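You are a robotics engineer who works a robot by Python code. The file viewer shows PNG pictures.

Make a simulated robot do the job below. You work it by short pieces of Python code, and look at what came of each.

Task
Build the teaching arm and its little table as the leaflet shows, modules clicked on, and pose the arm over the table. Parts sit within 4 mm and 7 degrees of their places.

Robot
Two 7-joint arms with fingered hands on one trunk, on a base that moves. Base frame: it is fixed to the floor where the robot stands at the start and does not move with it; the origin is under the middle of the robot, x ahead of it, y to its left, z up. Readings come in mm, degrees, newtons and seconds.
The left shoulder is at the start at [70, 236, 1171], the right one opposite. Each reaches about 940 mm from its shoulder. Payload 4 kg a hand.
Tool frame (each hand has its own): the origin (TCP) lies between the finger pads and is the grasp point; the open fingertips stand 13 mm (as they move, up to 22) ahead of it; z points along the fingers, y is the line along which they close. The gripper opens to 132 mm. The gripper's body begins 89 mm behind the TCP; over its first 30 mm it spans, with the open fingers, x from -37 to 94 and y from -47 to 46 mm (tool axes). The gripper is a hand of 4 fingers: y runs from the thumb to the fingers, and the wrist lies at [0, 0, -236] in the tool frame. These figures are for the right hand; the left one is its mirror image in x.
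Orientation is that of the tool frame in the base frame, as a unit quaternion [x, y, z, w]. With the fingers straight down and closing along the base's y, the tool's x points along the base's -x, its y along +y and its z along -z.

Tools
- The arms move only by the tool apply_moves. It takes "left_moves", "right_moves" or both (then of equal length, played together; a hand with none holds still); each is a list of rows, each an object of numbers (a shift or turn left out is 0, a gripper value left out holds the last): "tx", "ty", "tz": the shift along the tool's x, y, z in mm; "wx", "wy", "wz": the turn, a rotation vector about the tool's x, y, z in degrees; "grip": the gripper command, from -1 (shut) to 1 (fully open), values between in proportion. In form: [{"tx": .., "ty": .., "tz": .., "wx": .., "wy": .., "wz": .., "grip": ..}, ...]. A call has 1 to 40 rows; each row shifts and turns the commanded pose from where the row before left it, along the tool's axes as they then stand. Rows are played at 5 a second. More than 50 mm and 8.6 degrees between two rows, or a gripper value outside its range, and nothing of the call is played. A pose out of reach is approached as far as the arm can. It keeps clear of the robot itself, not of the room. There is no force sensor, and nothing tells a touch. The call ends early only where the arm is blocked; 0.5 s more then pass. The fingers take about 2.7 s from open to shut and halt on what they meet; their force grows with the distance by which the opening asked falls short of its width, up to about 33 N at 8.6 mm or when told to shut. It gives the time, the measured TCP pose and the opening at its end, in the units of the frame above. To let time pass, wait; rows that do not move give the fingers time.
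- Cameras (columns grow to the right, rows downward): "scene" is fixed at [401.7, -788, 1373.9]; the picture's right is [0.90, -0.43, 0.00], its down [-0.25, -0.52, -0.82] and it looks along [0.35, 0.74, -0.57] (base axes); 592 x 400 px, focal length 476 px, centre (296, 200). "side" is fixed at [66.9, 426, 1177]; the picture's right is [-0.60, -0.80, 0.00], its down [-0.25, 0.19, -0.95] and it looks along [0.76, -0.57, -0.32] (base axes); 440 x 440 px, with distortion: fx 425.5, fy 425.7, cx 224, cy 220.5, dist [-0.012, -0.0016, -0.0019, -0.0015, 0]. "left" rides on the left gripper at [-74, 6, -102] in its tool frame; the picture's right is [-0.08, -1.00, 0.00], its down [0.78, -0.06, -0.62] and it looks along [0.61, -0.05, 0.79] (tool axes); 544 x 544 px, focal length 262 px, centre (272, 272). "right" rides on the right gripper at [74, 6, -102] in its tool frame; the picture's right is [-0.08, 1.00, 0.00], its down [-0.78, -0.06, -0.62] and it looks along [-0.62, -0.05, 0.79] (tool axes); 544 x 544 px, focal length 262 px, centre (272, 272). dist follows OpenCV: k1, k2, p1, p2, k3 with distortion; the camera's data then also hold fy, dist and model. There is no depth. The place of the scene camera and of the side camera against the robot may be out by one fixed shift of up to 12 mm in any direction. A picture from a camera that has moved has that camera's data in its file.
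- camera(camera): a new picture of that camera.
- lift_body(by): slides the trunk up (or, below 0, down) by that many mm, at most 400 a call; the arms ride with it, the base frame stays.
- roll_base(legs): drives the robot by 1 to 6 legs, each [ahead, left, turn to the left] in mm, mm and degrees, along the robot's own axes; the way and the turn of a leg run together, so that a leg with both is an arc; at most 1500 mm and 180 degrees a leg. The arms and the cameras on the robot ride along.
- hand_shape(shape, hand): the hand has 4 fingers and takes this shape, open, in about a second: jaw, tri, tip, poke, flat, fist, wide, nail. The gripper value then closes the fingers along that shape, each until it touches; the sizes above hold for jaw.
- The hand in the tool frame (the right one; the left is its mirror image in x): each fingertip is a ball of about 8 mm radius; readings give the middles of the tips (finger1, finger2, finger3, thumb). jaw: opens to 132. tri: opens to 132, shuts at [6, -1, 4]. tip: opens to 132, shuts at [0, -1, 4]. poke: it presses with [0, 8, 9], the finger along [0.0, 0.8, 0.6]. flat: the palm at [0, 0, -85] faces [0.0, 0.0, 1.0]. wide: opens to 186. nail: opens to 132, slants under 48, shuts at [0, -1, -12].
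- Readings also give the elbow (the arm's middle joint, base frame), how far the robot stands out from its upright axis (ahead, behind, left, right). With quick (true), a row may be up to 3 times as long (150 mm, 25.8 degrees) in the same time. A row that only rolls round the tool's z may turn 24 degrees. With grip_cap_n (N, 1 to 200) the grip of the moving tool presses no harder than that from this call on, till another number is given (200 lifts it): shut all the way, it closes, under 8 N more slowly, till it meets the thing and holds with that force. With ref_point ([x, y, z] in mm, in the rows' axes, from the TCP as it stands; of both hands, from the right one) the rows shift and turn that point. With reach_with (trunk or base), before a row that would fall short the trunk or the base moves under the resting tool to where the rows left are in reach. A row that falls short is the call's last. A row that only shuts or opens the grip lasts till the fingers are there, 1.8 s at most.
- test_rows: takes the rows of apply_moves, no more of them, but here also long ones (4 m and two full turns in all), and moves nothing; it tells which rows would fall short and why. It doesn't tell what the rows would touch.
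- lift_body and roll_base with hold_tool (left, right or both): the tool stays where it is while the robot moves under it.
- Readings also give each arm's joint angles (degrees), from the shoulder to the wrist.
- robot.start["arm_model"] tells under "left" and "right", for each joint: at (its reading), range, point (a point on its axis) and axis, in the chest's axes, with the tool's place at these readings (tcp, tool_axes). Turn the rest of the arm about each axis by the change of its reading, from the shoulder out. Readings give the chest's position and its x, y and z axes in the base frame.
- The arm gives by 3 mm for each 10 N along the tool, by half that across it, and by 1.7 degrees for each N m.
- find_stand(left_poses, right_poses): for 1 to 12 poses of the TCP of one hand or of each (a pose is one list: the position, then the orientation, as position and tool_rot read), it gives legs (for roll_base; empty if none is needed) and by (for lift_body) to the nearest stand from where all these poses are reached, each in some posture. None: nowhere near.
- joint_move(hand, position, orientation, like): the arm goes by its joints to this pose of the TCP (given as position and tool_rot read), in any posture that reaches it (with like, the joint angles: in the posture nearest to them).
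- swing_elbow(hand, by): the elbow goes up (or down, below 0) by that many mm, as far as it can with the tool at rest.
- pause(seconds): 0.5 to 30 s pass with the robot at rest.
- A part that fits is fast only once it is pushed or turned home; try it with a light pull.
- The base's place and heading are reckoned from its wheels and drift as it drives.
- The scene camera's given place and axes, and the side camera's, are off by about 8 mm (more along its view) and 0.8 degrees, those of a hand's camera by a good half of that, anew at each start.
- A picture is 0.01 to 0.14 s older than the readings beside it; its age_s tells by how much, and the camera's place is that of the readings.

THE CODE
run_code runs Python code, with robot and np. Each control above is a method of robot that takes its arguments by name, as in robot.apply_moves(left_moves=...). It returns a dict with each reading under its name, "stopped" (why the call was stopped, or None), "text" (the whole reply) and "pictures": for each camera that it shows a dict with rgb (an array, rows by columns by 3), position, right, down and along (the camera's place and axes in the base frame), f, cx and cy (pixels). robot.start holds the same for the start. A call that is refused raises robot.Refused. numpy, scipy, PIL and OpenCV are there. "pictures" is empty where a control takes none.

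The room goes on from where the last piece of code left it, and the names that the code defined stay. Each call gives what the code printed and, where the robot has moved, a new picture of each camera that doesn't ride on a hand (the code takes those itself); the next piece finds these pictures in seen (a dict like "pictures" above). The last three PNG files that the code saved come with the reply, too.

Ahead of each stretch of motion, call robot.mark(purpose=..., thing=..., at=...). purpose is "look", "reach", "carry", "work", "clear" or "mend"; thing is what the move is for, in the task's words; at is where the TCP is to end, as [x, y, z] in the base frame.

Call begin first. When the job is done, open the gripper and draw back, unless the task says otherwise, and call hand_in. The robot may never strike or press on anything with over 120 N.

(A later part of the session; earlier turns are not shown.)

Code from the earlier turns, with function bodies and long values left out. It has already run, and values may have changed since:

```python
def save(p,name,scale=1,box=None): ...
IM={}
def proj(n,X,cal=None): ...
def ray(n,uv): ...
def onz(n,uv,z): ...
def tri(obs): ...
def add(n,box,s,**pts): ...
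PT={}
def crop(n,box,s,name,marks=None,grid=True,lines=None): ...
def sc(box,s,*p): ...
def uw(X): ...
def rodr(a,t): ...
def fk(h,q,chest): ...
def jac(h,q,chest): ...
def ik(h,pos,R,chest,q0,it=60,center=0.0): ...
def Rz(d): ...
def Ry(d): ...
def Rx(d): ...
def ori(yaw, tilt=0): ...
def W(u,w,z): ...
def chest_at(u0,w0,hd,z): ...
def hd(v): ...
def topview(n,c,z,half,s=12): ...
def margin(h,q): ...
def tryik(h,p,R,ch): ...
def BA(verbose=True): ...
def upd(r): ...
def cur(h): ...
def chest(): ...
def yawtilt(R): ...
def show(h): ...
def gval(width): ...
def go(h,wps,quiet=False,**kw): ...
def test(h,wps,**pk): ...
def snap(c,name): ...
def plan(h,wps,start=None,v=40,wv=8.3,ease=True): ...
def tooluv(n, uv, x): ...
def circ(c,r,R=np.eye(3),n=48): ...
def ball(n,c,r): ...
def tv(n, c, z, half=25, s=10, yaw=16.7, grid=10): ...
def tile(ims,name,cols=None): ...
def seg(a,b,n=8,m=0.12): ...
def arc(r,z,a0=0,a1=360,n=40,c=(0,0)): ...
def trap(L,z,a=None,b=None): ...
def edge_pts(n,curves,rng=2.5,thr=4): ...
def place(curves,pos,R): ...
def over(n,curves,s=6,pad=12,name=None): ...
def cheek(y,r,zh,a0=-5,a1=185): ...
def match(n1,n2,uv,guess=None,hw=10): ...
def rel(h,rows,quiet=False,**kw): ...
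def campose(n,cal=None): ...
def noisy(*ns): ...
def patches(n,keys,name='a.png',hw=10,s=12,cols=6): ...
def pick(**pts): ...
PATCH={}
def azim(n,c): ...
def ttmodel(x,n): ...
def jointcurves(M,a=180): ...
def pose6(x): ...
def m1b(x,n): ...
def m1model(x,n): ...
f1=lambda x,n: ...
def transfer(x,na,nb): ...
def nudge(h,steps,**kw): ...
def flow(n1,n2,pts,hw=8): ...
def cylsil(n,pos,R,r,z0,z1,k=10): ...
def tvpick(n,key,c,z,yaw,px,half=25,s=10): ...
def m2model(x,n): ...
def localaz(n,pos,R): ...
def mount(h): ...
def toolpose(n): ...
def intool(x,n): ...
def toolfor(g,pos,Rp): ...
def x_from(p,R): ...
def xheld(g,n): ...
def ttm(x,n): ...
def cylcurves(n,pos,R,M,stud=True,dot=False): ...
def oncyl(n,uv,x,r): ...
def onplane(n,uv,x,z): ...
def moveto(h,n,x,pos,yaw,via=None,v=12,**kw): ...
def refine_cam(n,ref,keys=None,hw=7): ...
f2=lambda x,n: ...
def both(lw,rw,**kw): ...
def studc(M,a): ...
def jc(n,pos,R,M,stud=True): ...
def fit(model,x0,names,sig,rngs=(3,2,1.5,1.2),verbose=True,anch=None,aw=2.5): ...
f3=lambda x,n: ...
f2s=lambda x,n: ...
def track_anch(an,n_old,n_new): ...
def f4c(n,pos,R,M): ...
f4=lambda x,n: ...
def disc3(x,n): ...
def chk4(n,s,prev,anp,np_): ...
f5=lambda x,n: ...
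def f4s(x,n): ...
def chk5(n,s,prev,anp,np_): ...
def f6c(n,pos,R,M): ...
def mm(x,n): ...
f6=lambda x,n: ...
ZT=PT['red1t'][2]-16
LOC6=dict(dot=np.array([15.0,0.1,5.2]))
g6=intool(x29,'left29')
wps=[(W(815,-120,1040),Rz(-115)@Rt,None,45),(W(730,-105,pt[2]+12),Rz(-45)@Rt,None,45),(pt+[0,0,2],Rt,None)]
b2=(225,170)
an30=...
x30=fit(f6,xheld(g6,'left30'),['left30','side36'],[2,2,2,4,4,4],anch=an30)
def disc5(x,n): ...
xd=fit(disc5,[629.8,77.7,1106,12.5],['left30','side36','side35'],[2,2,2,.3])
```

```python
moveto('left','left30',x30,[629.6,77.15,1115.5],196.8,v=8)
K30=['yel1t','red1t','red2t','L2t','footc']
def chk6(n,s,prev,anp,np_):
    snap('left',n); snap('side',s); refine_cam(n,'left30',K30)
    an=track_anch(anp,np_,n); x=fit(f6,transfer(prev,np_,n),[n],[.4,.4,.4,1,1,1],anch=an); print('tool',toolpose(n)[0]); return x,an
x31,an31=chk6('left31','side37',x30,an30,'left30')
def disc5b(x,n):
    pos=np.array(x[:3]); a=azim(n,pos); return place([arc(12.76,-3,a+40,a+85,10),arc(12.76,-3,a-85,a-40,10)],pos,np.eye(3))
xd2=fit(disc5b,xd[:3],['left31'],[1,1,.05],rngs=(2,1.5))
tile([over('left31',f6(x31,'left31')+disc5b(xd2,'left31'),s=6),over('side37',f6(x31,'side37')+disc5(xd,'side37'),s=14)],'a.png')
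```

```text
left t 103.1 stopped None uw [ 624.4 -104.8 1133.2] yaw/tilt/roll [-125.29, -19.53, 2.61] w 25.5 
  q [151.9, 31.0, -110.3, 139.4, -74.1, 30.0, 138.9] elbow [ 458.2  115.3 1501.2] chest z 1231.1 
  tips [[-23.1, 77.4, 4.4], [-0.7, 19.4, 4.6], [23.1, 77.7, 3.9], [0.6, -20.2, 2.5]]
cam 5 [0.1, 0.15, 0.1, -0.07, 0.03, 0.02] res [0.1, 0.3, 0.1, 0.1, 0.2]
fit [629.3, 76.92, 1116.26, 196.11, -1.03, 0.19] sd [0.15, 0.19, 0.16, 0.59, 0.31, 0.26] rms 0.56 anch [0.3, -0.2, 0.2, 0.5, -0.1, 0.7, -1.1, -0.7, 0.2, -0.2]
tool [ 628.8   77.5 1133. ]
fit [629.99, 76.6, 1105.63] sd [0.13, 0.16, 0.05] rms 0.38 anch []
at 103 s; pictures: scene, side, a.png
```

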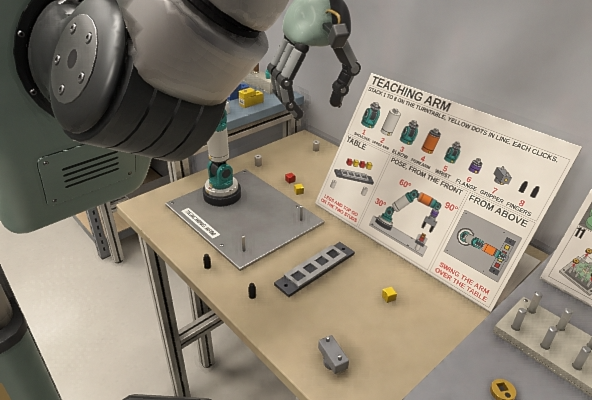

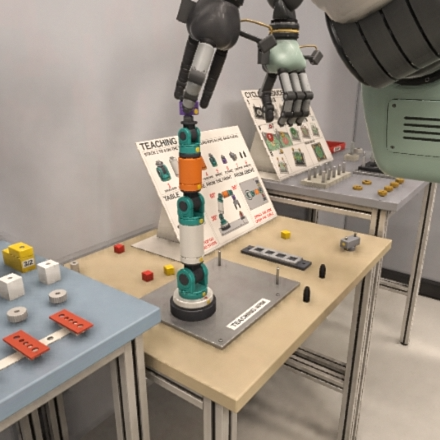

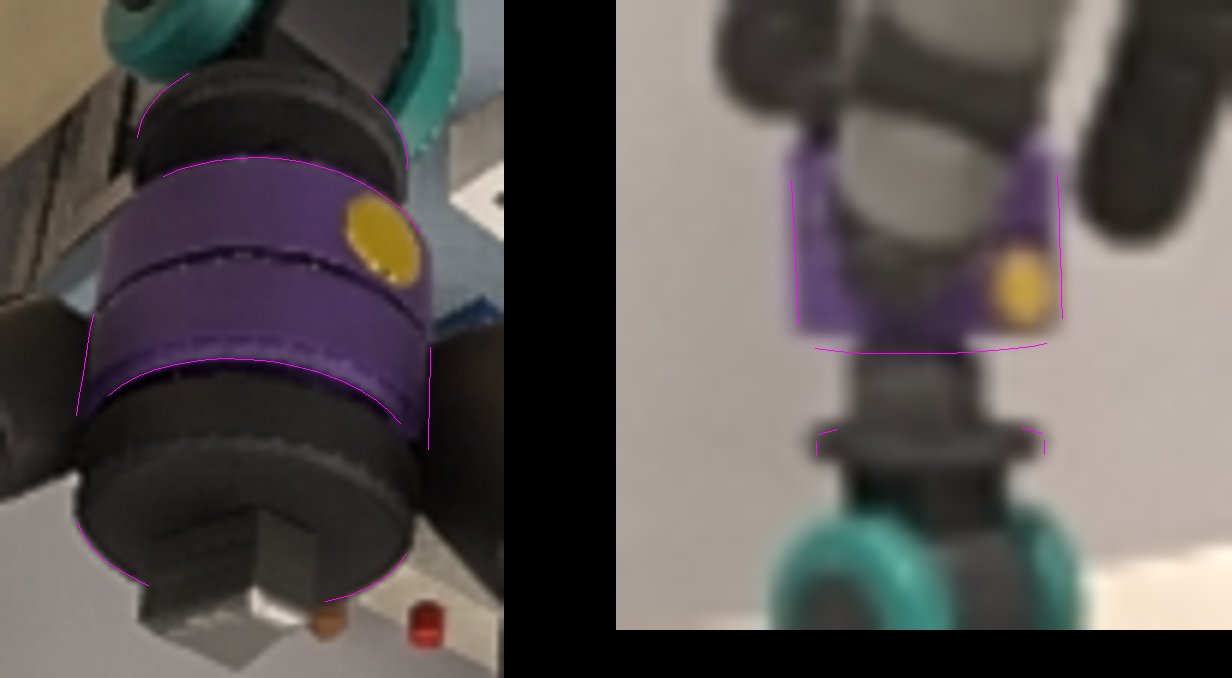

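```python
nudge('left',[([0.5,-0.1,-1.5],0.3,3),([0,0,-11],0,3)],ease=False)
x32,an32=chk6('left32','side38',x31,an31,'left31')
tile([crop(n,(165,85,220,175),10,None) for n in ['side37','side38']]+[crop('left32',(225,170,310,310),6.4,None)],'a.png')
```

```text
left t 104.4 stopped None uw [ 625.2 -107.1 1123.3] yaw/tilt/roll [-124.57, -19.73, 2.33] w 25.2 
  q [150.4, 30.2, -110.6, 139.9, -73.8, 28.3, 140.8] elbow [ 468.8  108.3 1499. ] chest z 1231.2 
  tips [[-23.1, 77.4, 4.4], [-0.7, 19.4, 4.6], [23.1, 77.7, 3.9], [0.6, -20.2, 2.5]]
cam 5 [-0.11, 0.12, 0.11, -0.04, -0.03, -0.03] res [0.3, 0.1, 0.1, 0.2, 0.1]
fit [629.3, 75.96, 1106.71, 195.76, -0.39, 0.03] sd [0.14, 0.19, 0.16, 0.49, 0.3, 0.24] rms 0.42 anch [0.1, 0.0, 0.2, 0.2, 0.1, 0.4, -0.2, -0.8, -0.1, -0.0]
tool [ 628.7   76.3 1123.1]
at 104 s; pictures: scene, side, a.png
```

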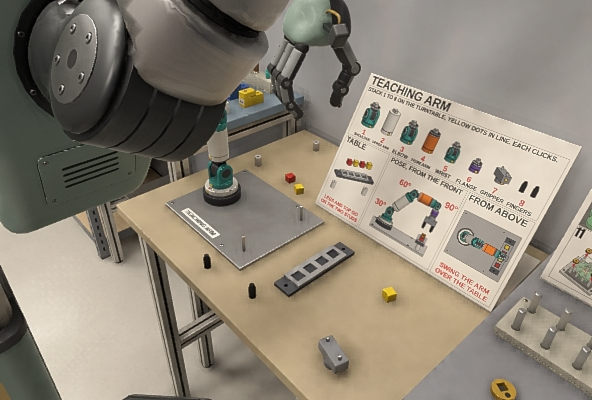

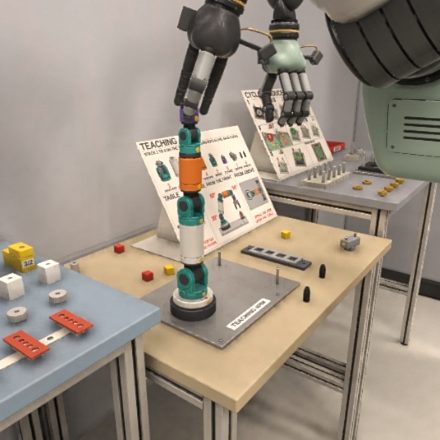

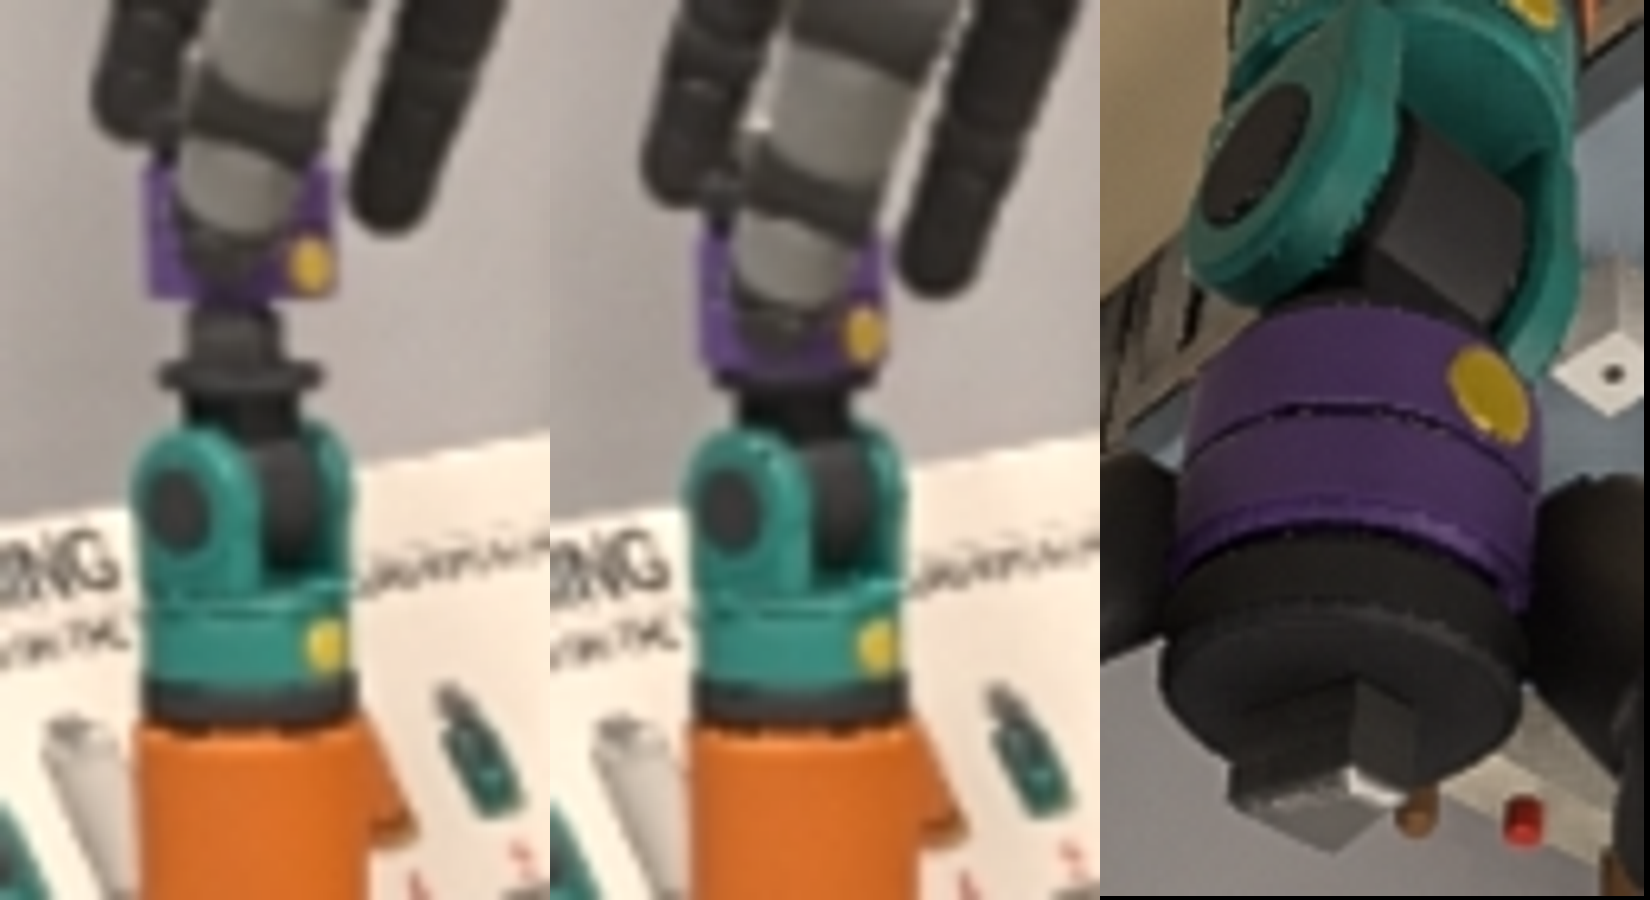

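```python
robot.mark(purpose="work",thing="flange module",at=[629,77,1122])
nudge('left',[([0.6,0.9,-2.6],0,2)],ease=False); x33,an33=chk6('left33','side39',x32,an32,'left32')
nudge('left',[([-0.8,-1.1,8.3],0,3)],ease=False); x34,an34=chk6('left34','side40',x33,an33,'left33')
tile([crop(n,(165,85,220,175),10,None) for n in ['side39','side40']],'a.png')
```

```text
left t 105.0 stopped None uw [ 625.4 -106.8 1122.8] yaw/tilt/roll [-124.75, -19.77, 2.45] w 25.6 
  q [150.2, 30.2, -110.7, 140.0, -73.9, 28.0, 140.7] elbow [ 467.2  111.  1497.3] chest z 1230.5 
  tips [[-23.1, 77.4, 4.4], [-0.7, 19.4, 4.6], [23.1, 77.7, 3.9], [0.6, -20.2, 2.5]]
cam 5 [0.15, 0.07, 0.06, -0.02, 0.05, 0.02] res [0.1, 0.2, 0.2, 0.1, 0.2]
fit [630.33, 76.89, 1105.26, 195.85, -0.43, 0.06] sd [0.15, 0.2, 0.16, 0.47, 0.31, 0.25] rms 0.45 anch [0.1, -0.0, 0.2, 0.4, 0.1, 0.5, -0.4, -0.6, 0.1, -0.3]
tool [ 629.7   77.3 1121.3]
left t 106.0 stopped None uw [ 625.  -105.3 1124.2] yaw/tilt/roll [-124.87, -19.47, 2.27] w 25.4 
  q [151.3, 30.4, -111.3, 139.9, -73.3, 28.8, 140.3] elbow [ 463.6  109.6 1501.8] chest z 1229.8 
  tips [[-23.1, 77.4, 4.4], [-0.3, 19.1, 4.2], [23.1, 77.7, 3.9], [0.7, -20.6, 3.0]]
cam 5 [0.17, 0.07, 0.06, -0.02, 0.01, 0.06] res [0.1, 0.4, 0.2, 0.1, 1.0]
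fit [630.57, 77.72, 1105.94, 196.6, -0.79, 0.2] sd [0.16, 0.2, 0.17, 0.59, 0.32, 0.27] rms 0.56 anch [0.2, 0.0, 0.0, 0.7, -0.3, 0.6, 0.1, -0.7, 0.4, -0.5]
tool [ 630.1   78.2 1123.4]
at 106 s; pictures: scene, side, a.png
```

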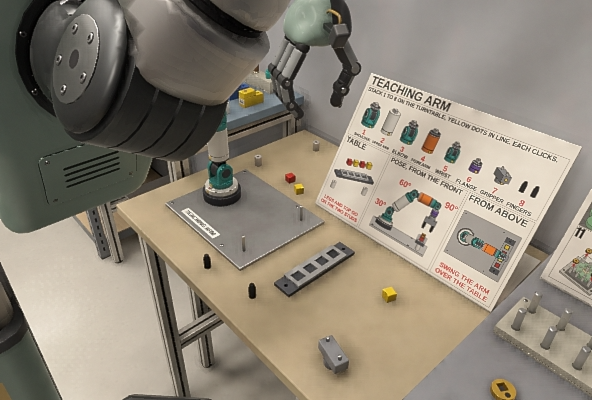

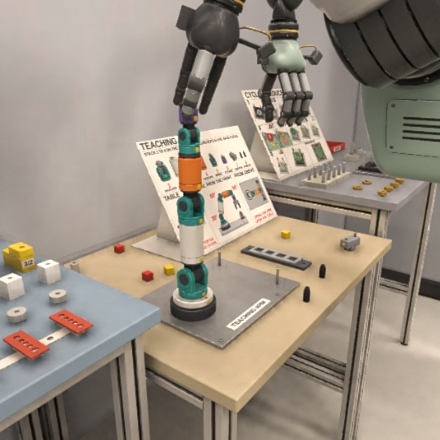

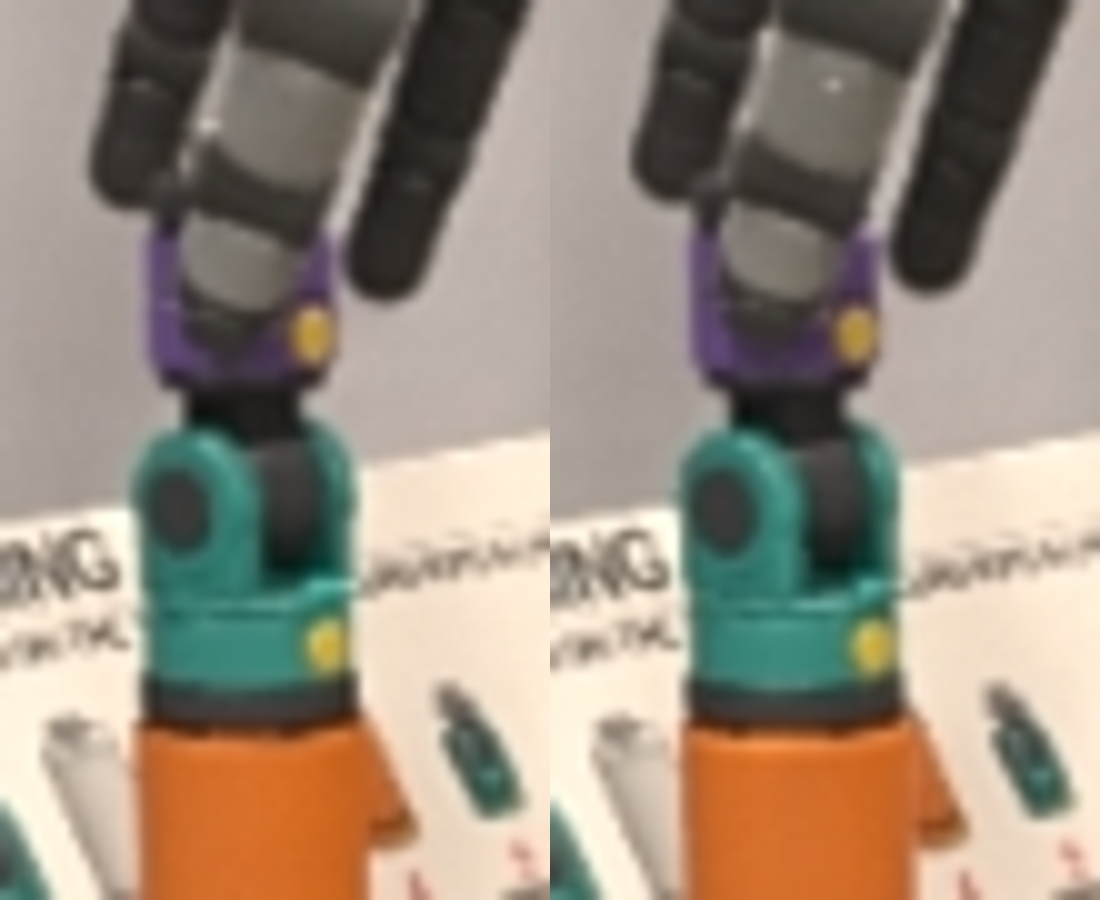

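```python
m7=(PT['gp1']+PT['gp2'])/2; y7=hd(PT['gp2']-PT['gp1']); print(m7,y7,np.linalg.norm(PT['gp2']-PT['gp1']))
p,R=cur('left')
lw=[(p+[0,0,48],None,None),(W(640,-20,1190),ori(195,-22),None),(W(630,70,1180),ori(150,-32),None),(W(610,140,1150),ori(107,-45),gval(132))]
rw=[(W(570,-490,950),ori(y7),None),([m7[0],m7[1],850],None,None)]
both(lw,rw,test=True)
test('right',rw+[([m7[0],m7[1],787],None,None)])
```

```text
[ 652.6 -400.3  797.5] 91.55117631409709 36.073229668411464
20 left hand would fall short: row 10, 11, 12, 13, 14, 15, 16, 17, 18, 19, 20 (row 10: joint 1, 5 at its end (1 is at the shoulder); short by 5.0 mm and 2.0 degrees; another posture of the arm reaches the last pose; with reach_with the robot looks for a place from which the rows are in reach)
right hand would fall short: row 4, 5, 6, 7, 8, 9, 10 (row 4: joint 4 at its end (1 is at the shoulder); short by 9.0 mm and 0.0 degrees; the last pose is in reach with the trunk moved by 50.0 mm; with reach_w
11 rows: right hand would fall short: row 4, 5, 6, 7, 8, 9 (row 4: joint 4 at its end (1 is at the shoulder); short by 9.0 mm and 0.0 degrees; another posture of the arm reaches the last pose; with reach_with the robot looks for a place from which the rows are in reach)
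right fingertips at the last pose, as now bent (base frame): [[621.0, -422.0, 781.0], [620.0, -399.0, 781.0], [619.0, -376.0, 781.0], [688.0, -397.0, 783.0]]
at 106 s; pictures: scene, side
```

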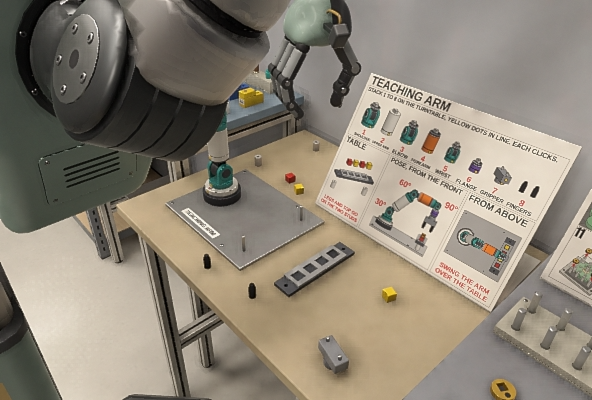

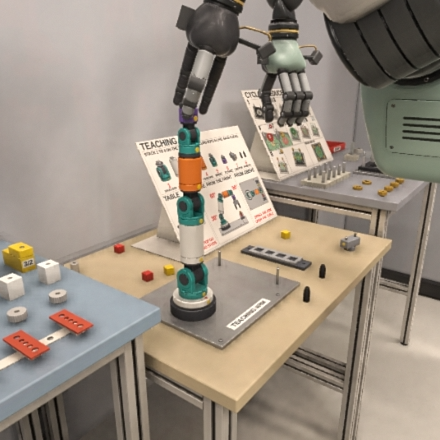

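```python
p,R=cur('left')
for lw in ([(p+[0,0,45],None,None),(W(640,-30,1175),ori(205,-18),None),(W(640,70,1120),ori(150,-22),None),(W(630,140,1050),ori(107,-35),None)],
           [(p+[0,0,45],None,None),(W(650,-30,1175),ori(205,-15),None),(W(670,70,1110),ori(150,-15),None),(W(660,130,1040),ori(95,-35),None)]):
    test('left',lw)
rw=[(W(615,-470,900),ori(y7),None),(W(590,-510,800),None,None)]
test('right',rw+[([m7[0],m7[1],780],None,None)])
```

```text
20 rows: left hand would fall short: row 12, 13, 14, 15, 16, 17, 18, 19, 20 (row 12: joint 1, 5 at its end (1 is at the shoulder); short by 6.0 mm and 2.0 degrees; another posture of the arm reaches the last pose; with reach_with the robot looks for a place from which the rows are in reach)
left fingertips at the last pose, as now bent (base frame): [[485.0, 308.0, 1035.0], [546.0, 306.0, 1048.0], [495.0, 271.0, 1061.0], [583.0, 319.0, 1050.0]]
22 rows: every row is in reach
left fingertips at the last pose, as now bent (base frame): [[517.0, 323.0, 1026.0], [577.0, 309.0, 1038.0], [520.0, 286.0, 1052.0], [616.0, 314.0, 1040.0]]
13 rows: every row is in reach
right fingertips at the last pose, as now bent (base frame): [[621.0, -422.0, 774.0], [620.0, -399.0, 774.0], [619.0, -376.0, 774.0], [688.0, -397.0, 776.0]]
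at 106 s; pictures: scene, side
```

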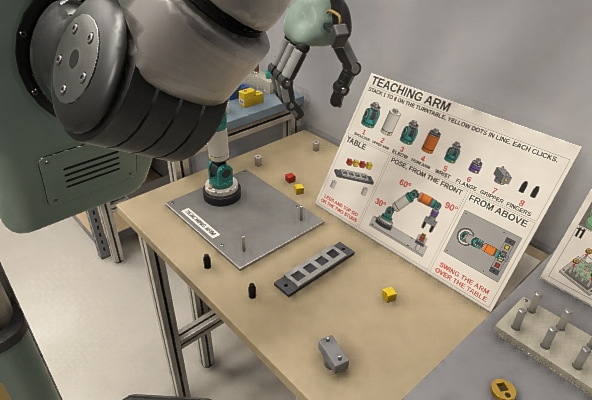

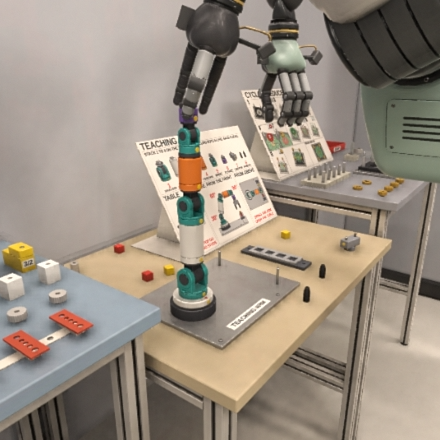

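```python
robot.mark(purpose="clear",thing="flange module",at=[629,77,1190])
p,R=cur('left'); d=R.T@np.array([0.2,0.3,-2.7])
rel('left',[dict(tx=d[0],ty=d[1],tz=d[2],grip=gval(50)),dict(grip=gval(60))],quiet=True)
upd(robot.lift_body(by=70)); show('left'); show('right')
lw=[(W(650,-30,1192),ori(205,-15),None),(W(670,70,1150),ori(150,-15),None),(W(660,140,1090),ori(95,-35),gval(110))]
rw=[(W(615,-480,960),ori(y7),None),(W(560,-540,880),None,None),([m7[0],m7[1],845],None,None)]
both(lw,rw,test=True)
```

```text
left t 109.1 stopped None uw [ 625.4 -105.  1192.1] yaw/tilt/roll [-124.87, -19.47, 2.27] w 59.1 
  q [151.2, 30.3, -111.4, 140.2, -73.1, 28.5, 140.6] elbow [ 461.3  108.7 1574.5] chest z 1300.7 
  tips [[-23.1, 102.0, -10.2], [-0.1, 38.3, 4.9], [23.3, 103.4, -11.9], [-0.2, -39.3, 4.0]]
right t 109.1 stopped None uw [ 624.9 -390.7 1158.4] yaw/tilt/roll [84.97, -0.01, 0.16] w 50.6 
  q [148.2, 27.8, -122.4, 130.2, -55.7, 37.5, 31.8] elbow [ 497.2 -649.4 1562.2] chest z 1300.7 
  tips [[23.0, 33.1, 4.9], [0.0, 33.6, 5.5], [-23.5, 33.4, 5.5], [-0.2, -34.9, 2.5]]
20 every row is in reach
left fingertips at the last pose, as now bent (base frame): [[489.0, 339.0, 1086.0], [555.0, 317.0, 1087.0], [491.0, 302.0, 1114.0], [631.0, 325.0, 1088.0]]
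right fingertips at the last pose, as now bent (base frame): [[622.0, -422.0, 840.0], [621.0, -399.0, 840.0], [620.0, -376.0, 840.0], [689.0, -397.0, 842.0]]
at 109 s; pictures: scene, side
```

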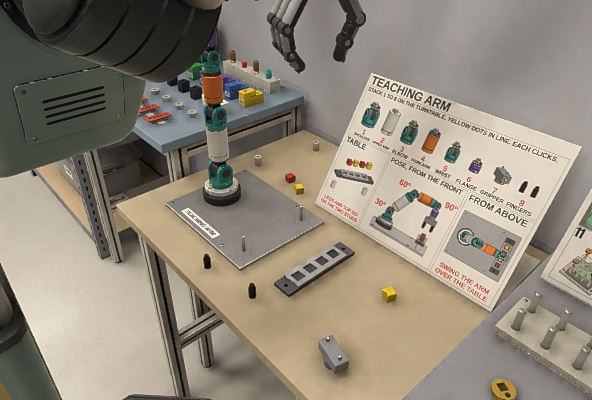

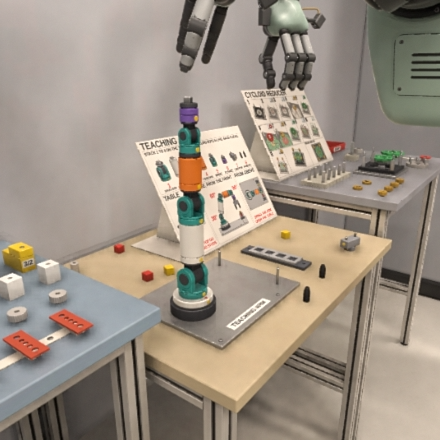

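```python
robot.mark(purpose="reach",thing="gripper module",at=[m7[0],m7[1],785])
both(lw,rw)
snap('left','left35'); snap('right','right18'); snap('side','side41'); crop('left35',(0,0,544,544),2,'l.png'); crop('right18',(0,0,544,544),2,'r.png')
```

```text
left t 114.3 stopped None uw [ 659.   139.1 1090.8] yaw/tilt/roll [95.22, -34.94, -0.4] w 110.0 
  q [138.2, 73.6, -140.1, 93.0, -84.2, 46.8, -87.3] elbow [ 398.2  285.8 1377.4] chest z 1304.6 
  tips [[-23.1, 102.0, -10.2], [0.0, 63.0, 6.0], [23.3, 103.4, -11.9], [-0.4, -64.9, 4.3]]
right t 114.3 stopped None uw [ 512.9 -568.5  844. ] yaw/tilt/roll [91.94, -0.16, 0.0] w 50.6 
  q [86.0, 68.6, -124.8, 138.6, -63.3, -29.2, -10.8] elbow [ 466.6 -825.3 1278.4] chest z 1304.6 
  tips [[23.0, 33.1, 4.9], [0.0, 33.6, 5.5], [-23.5, 33.4, 5.5], [-0.2, -34.9, 2.5]]
at 114 s; pictures: scene, side, l.png, r.png
```

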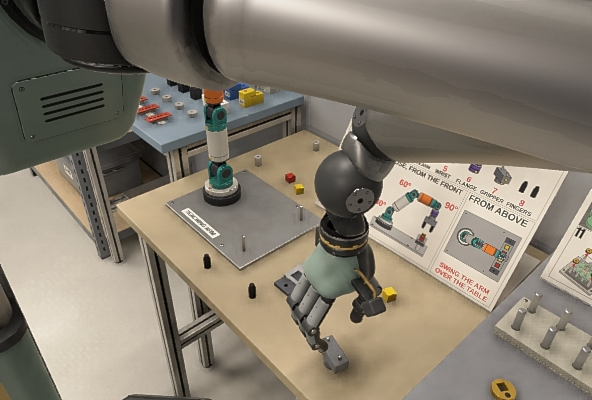

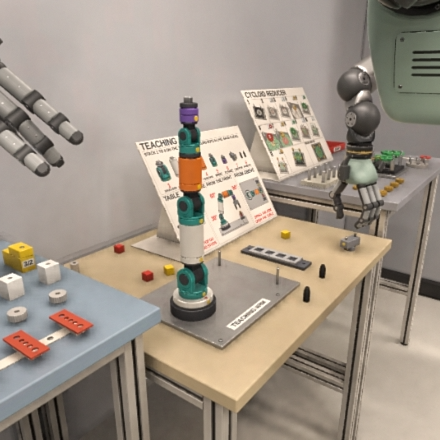

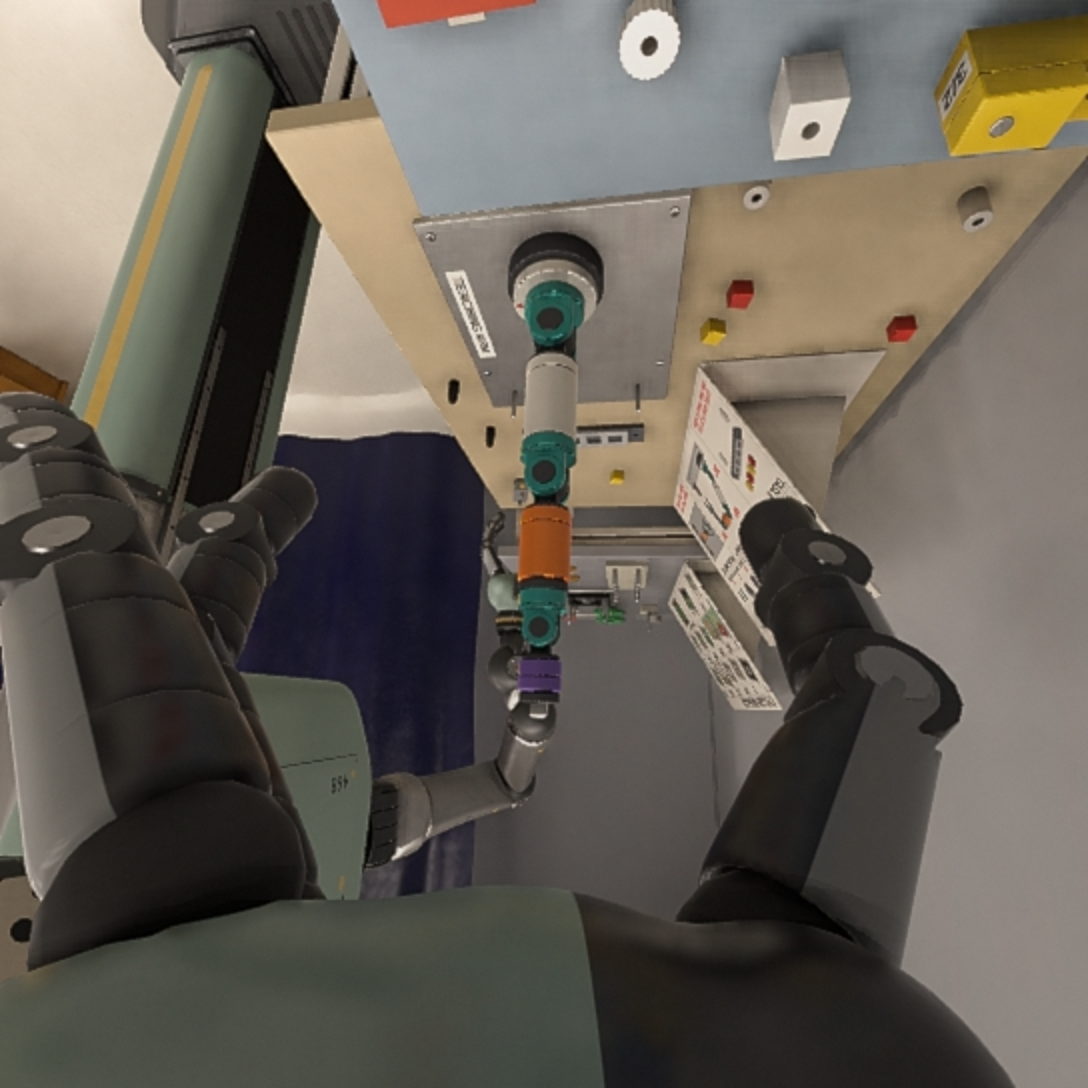

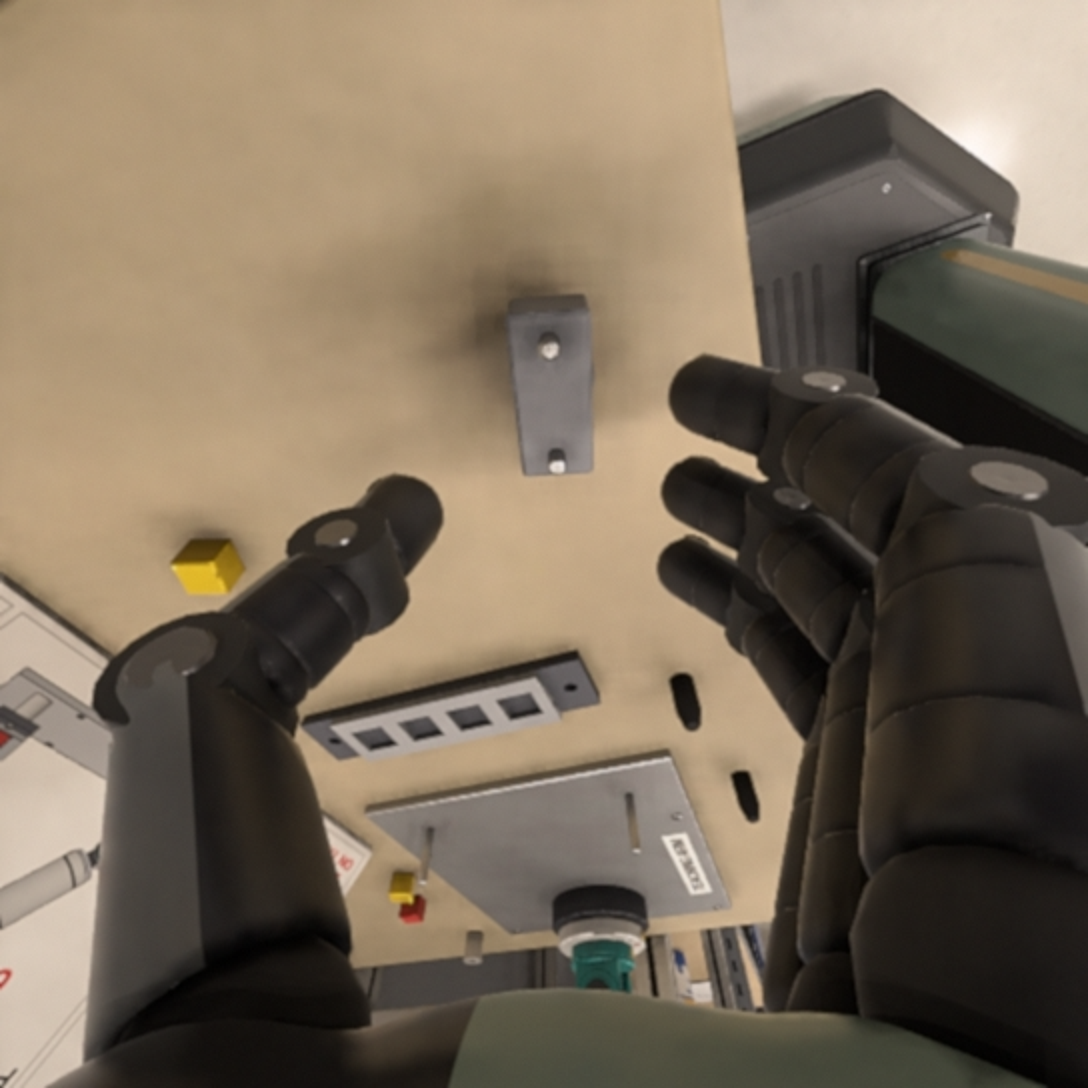

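```python
noisy('left35','right18')
patches('right18',['gp1','gp2','yel2t','hN','hF','cNR','cFR','sNt','sFt','fAt','fBt','scNR'],cols=6,hw=10,s=11); P1=dict(PATCH)
patches('left35',['scNL','scFL','scFR','scNR','L1t','L2t','red1t','yel1t','red2t','footc','hF','yel2t'],name='b.png',cols=6,hw=10,s=11); P2=dict(PATCH)
tile([tv('right18',m7,790,half=35,s=9,yaw=y7),tv('right2',m7,790,half=35,s=9,yaw=y7)],'c.png')
```

```text
at 114 s; pictures: a.png, b.png, c.png
```

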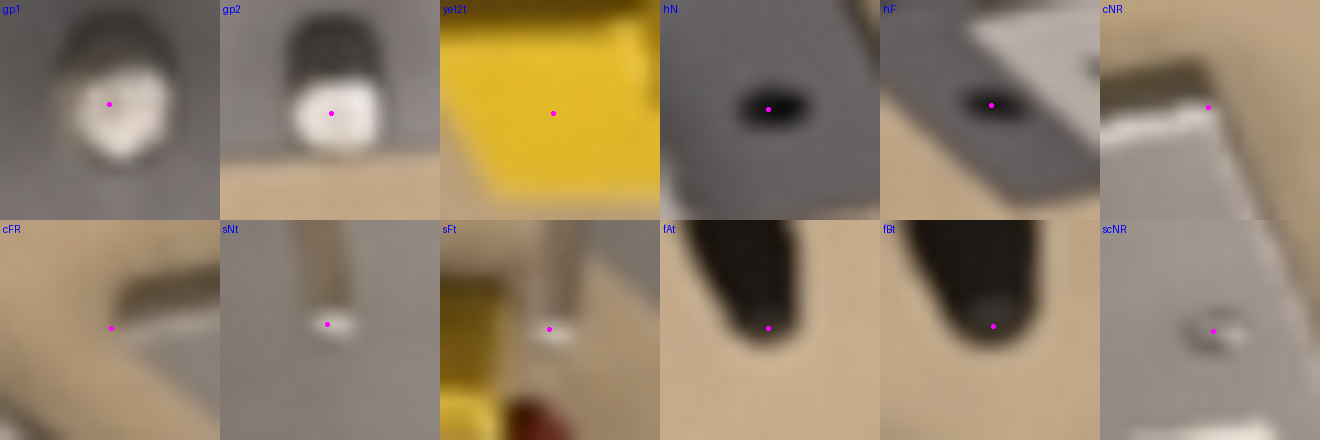

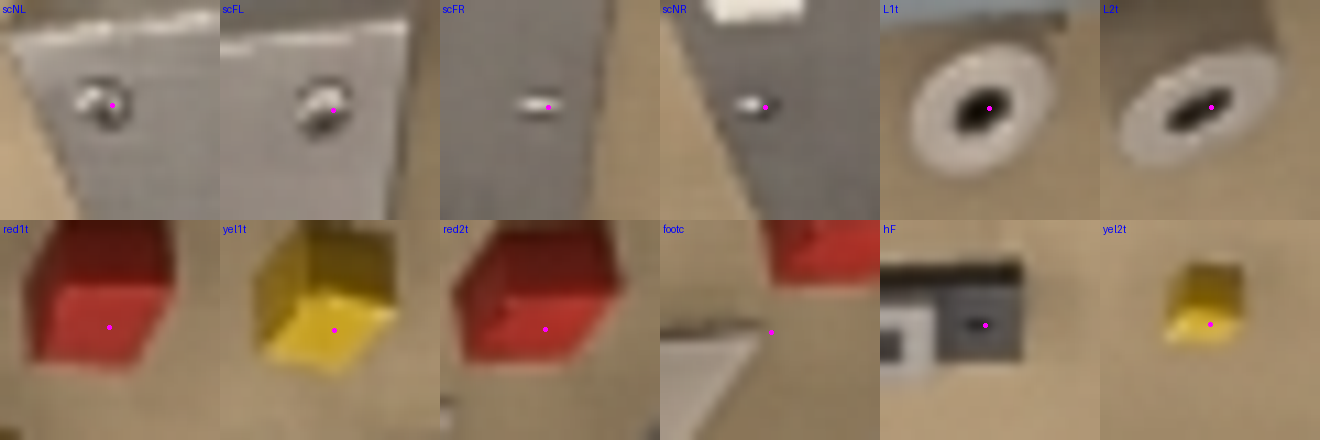

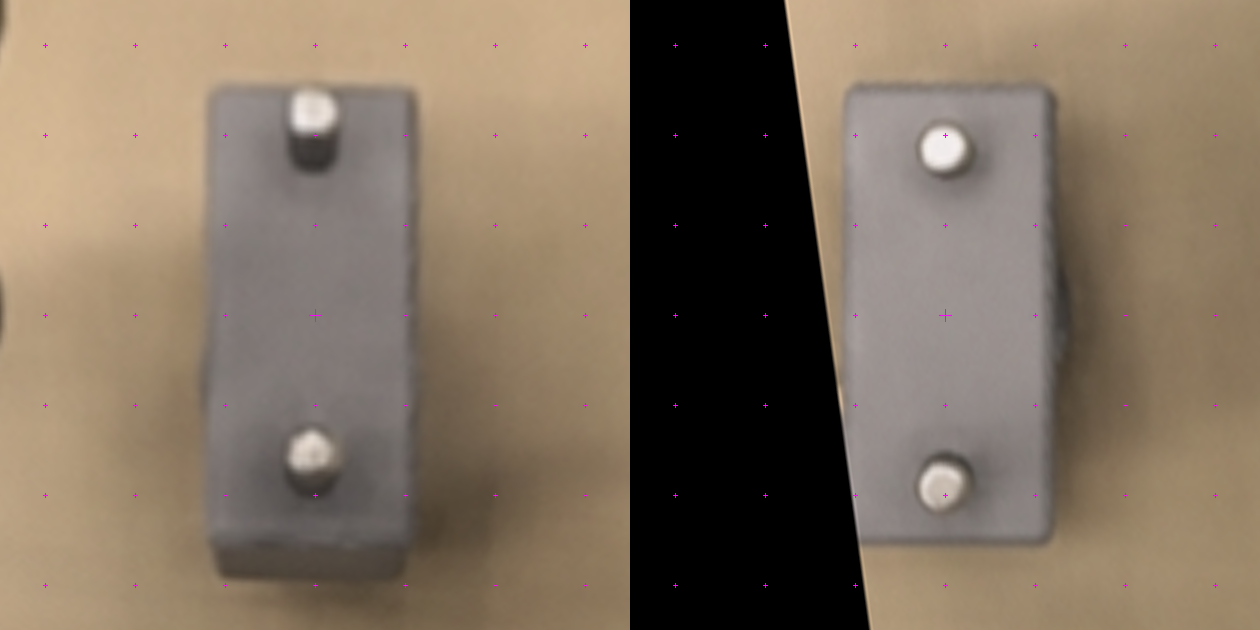

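```python
PATCH.update(P1); pick(gp1=(121,113),gp2=(336,119),yel2t=(558,113),hN=(773,107),hF=(997,105),cNR=(1217,108),cFR=(112,331),sNt=(333,328),sFt=(553,334),fAt=(766,328),fBt=(992,325),scNR=(1217,332))
PATCH.update(P2); pick(scNL=(104,105),scFL=(323,110),scFR=(540,108),scNR=(757,107),L1t=(982,110),L2t=(1198,109),red1t=(102,327),yel1t=(329,332),red2t=(540,327),footc=(763,331),hF=(978,325),yel2t=(1203,327))
BA(['gp1','gp2','fAt','fBt'])
m7=(PT['gp1']+PT['gp2'])/2; y7=hd(PT['gp2']-PT['gp1']); print(m7,y7)
go('right',[([m7[0],m7[1],786.3],ori(y7),gval(42),20)],start=toolpose('right18'))
snap('right','right19'); crop('right19',(170,130,400,360),4.5,'a.png')
```

```text
fAt [ 539.  -122.9  790.1] [ 480.9 -272.6  790.1] {'scene0': 0.2, 'side0': 0.5, 'right0': 0.7, 'left1': 0.8, 'left9': 0.6, 'right10': 0.2, 'right18': 0.4}
fBt [ 589.3 -225.7  790.1] [ 499.6 -385.6  790.1] {'scene0': 0.1, 'side0': 0.4, 'right0': 0.3, 'right18': 0.2}
gp1 [ 652.9 -418.2  797.6] [ 505.2 -588.2  797.6] {'scene0': 0.2, 'side0': 0.3, 'right0': 0.3, 'left1': 0.4, 'right2': 0.2, 'right18': 0.3}
gp2 [ 652.1 -382.2  797.8] [ 514.7 -553.5  797.8] {'scene0': 0.6, 'side0': 0.6, 'right0': 0.5, 'left1': 0.3, 'right2': 0.3, 'right10': 0.3, 'right18': 0.2}
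scene [1.98, -4.67, 8.4, -0.01, -0.19, -1.24]
side [1.47, 2.86, -22.85, -0.73, -0.5, -0.36]
left [3.62, 0.31, -6.38, -0.05, -0.11, 0.03]
right [-0.59, 2.32, 7.56, -0.1, -0.3, 0.15]
drift [-4.75, 7.32, 0.11, -0.01, 0.03, 0.79]
[ 652.5 -400.2  797.7] 91.37469923643854
right t 115.5 stopped None uw [ 509.2 -571.7  787.8] yaw/tilt/roll [91.46, -0.24, -0.08] w 41.6 
  q [74.9, 67.1, -123.0, 131.0, -54.7, -33.7, -19.2] elbow [ 464.2 -822.7 1242.3] chest z 1300.6 
  tips [[23.9, 29.3, 4.9], [0.5, 28.7, 5.8], [-23.2, 28.8, 5.1], [-0.9, -29.9, 4.7]]
at 115 s; pictures: scene, side, a.png
```

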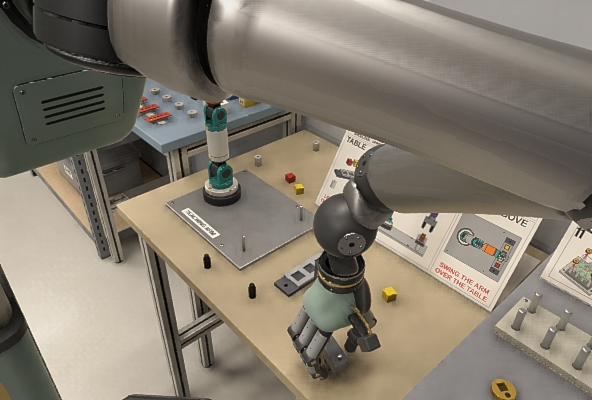

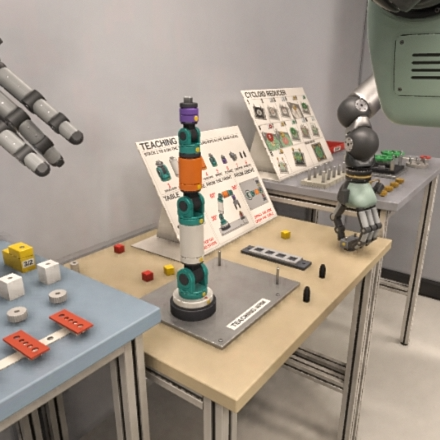

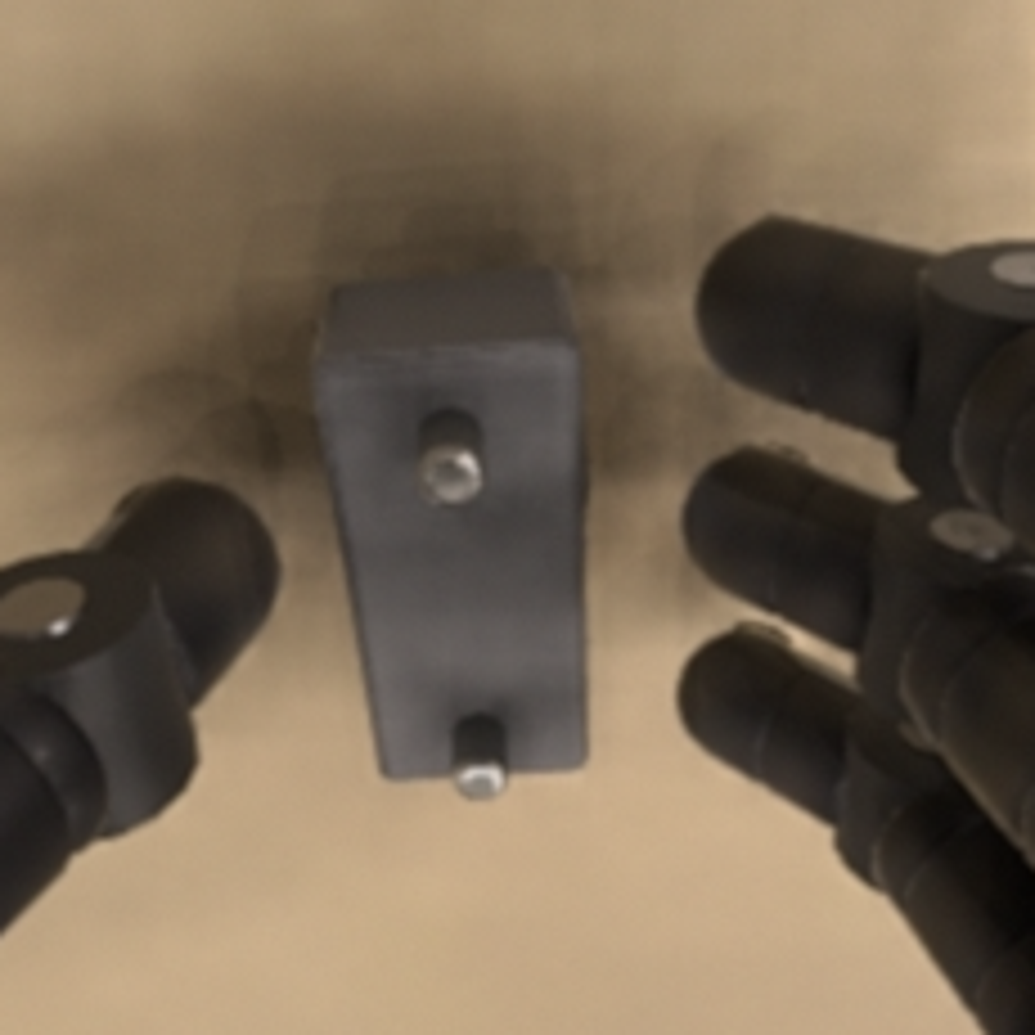

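```python
noisy('right19'); add('right19',(170,130),4.5,gp1=(453,476),gp2=(481,781)); BA(['gp1','gp2'])
m7=(PT['gp1']+PT['gp2'])/2; y7=hd(PT['gp2']-PT['gp1'])
M7=dict(a=25.5,b=11.6,z0=10,z1=27.5,rb=13,zp=PT['gp1'][2]-ZT)
def f7c(n,pos,R,M):
    a,b,z0,z1=M['a'],M['b'],M['z0'],M['z1']; az=localaz(n,pos,R)
    if IM[n][0]=='right':
        return place([seg([-a,b,z1],[a,b,z1],16),seg([-a,-b,z1],[a,-b,z1],16),seg([a,b,z1],[a,5,z1],4),seg([a,-b,z1],[a,-5,z1],4),seg([-a,b,z0],[-a,-b,z0],10)],pos,R)
    sx=np.sign(np.cos(np.radians(az))); sy=np.sign(np.sin(np.radians(az)))
    return place(cylsil(n,pos,R,M['rb'],1,8,5)+[seg([sx*a,-sy*b,z0],[sx*a,-sy*b,z1],5),seg([-sx*a,sy*b,z0],[-sx*a,sy*b,z1],5)],pos,R)
def mm(x,n):
    cs=f7c(n,*pose6(x),dict(M7,a=x[6],b=x[7],z0=x[8],z1=x[9]))
    return cs if n!='right2' else cs[1:4]
x=fit(mm,[m7[0],m7[1],ZT,y7,0,0,25.5,11.6,10,27.5],['right18','right19','right2'],[.3,.3,.05,.5,.01,.01,1,1,2,2]); xm7=x[:6]
M7.update(a=x[6],b=x[7],z0=x[8],z1=x[9]); f7=lambda x,n: f7c(n,*pose6(x),M7)
p,R=pose6(xm7); LOC7={k:R.T@(PT[k]-p) for k in ['gp1','gp2']}; print(LOC7, intool(xm7,'right19')[0])
over('right19',f7(xm7,'right19'),name='a.png')
```

```text
gp1 [ 652.8 -418.2  797.6] [ 505.1 -588.1  797.6] {'scene0': 0.2, 'side0': 0.3, 'right0': 0.3, 'left1': 0.4, 'right2': 0.2, 'right18': 0.3, 'right19': 0.2}
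gp2 [ 652.  -382.2  797.9] [ 514.7 -553.4  797.9] {'scene0': 0.7, 'side0': 0.6, 'right0': 0.6, 'left1': 0.2, 'right2': 0.3, 'right10': 0.3, 'right18': 0.1, 'right19': 0.3}
scene [1.88, -4.7, 8.47, -0.01, -0.19, -1.23]
side [1.32, 2.87, -22.84, -0.73, -0.49, -0.37]
left [3.63, 0.29, -6.36, -0.05, -0.11, 0.04]
right [-0.6, 2.26, 7.6, -0.1, -0.3, 0.17]
drift [-4.74, 7.37, 0.15, -0.02, 0.03, 0.79]
fit [652.42, -400.27, 762.32, 91.32, -0.0, 0.0, 25.29, 11.79, 8.04, 27.81] sd [0.04, 0.18, 0.05, 0.17, 0.01, 0.01, 0.2, 0.04, 1.18, 0.26] rms 0.39 anch []
{'gp1': array([-17.9,   0. ,  35.3]), 'gp2': array([18.1, -0. , 35.6])} [-1.1 -0.7 25.8]
at 115 s; pictures: a.png
```

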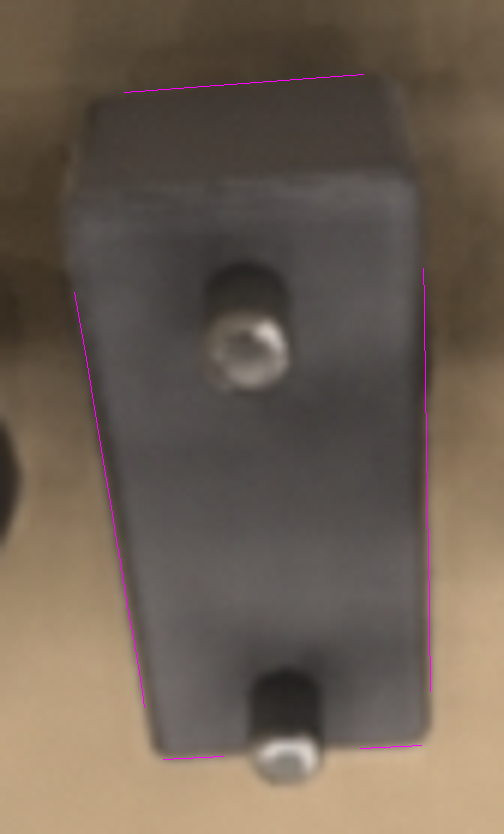

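```python
rel('right',[dict(tx=-1.1,ty=-0.4,tz=2,grip=gval(32)),dict(grip=gval(11))])
snap('right','right20')
Z6=1134
robot.mark(purpose="carry",thing="gripper module",at=[629.8,77.2,Z6+24])
p,R=cur('right')
wps=[(p+[0,0,14],None,None,14),(W(530,-555,845),ori(97),None),(W(605,-450,930),ori(125),None,45),(W(622,-290,1150),ori(175),None,45),(W(625,-200,1182),ori(190),None),([629.8,77.2,1181],ori(196.8),None)]
test('right',wps); crop('right20',(170,130,400,360),4,'a.png')
```

```text
right t 117.0 stopped None uw [ 509.9 -570.   785.1] yaw/tilt/roll [91.46, -0.08, -0.08] w 19.9 
  q [74.6, 66.7, -123.0, 130.6, -54.4, -33.8, -19.2] elbow [ 468.1 -819.2 1242.5] chest z 1300.6 
  tips [[23.5, 16.5, 4.9], [0.0, 17.1, 5.2], [-23.5, 17.1, 4.2], [-0.3, -18.0, 2.9]]
21 rows: every row is in reach
right fingertips at the last pose, as now bent (base frame): [[660.0, 65.0, 1178.0], [638.0, 58.0, 1178.0], [616.0, 52.0, 1178.0], [628.0, 92.0, 1180.0]]
at 117 s; pictures: scene, side, a.png
```

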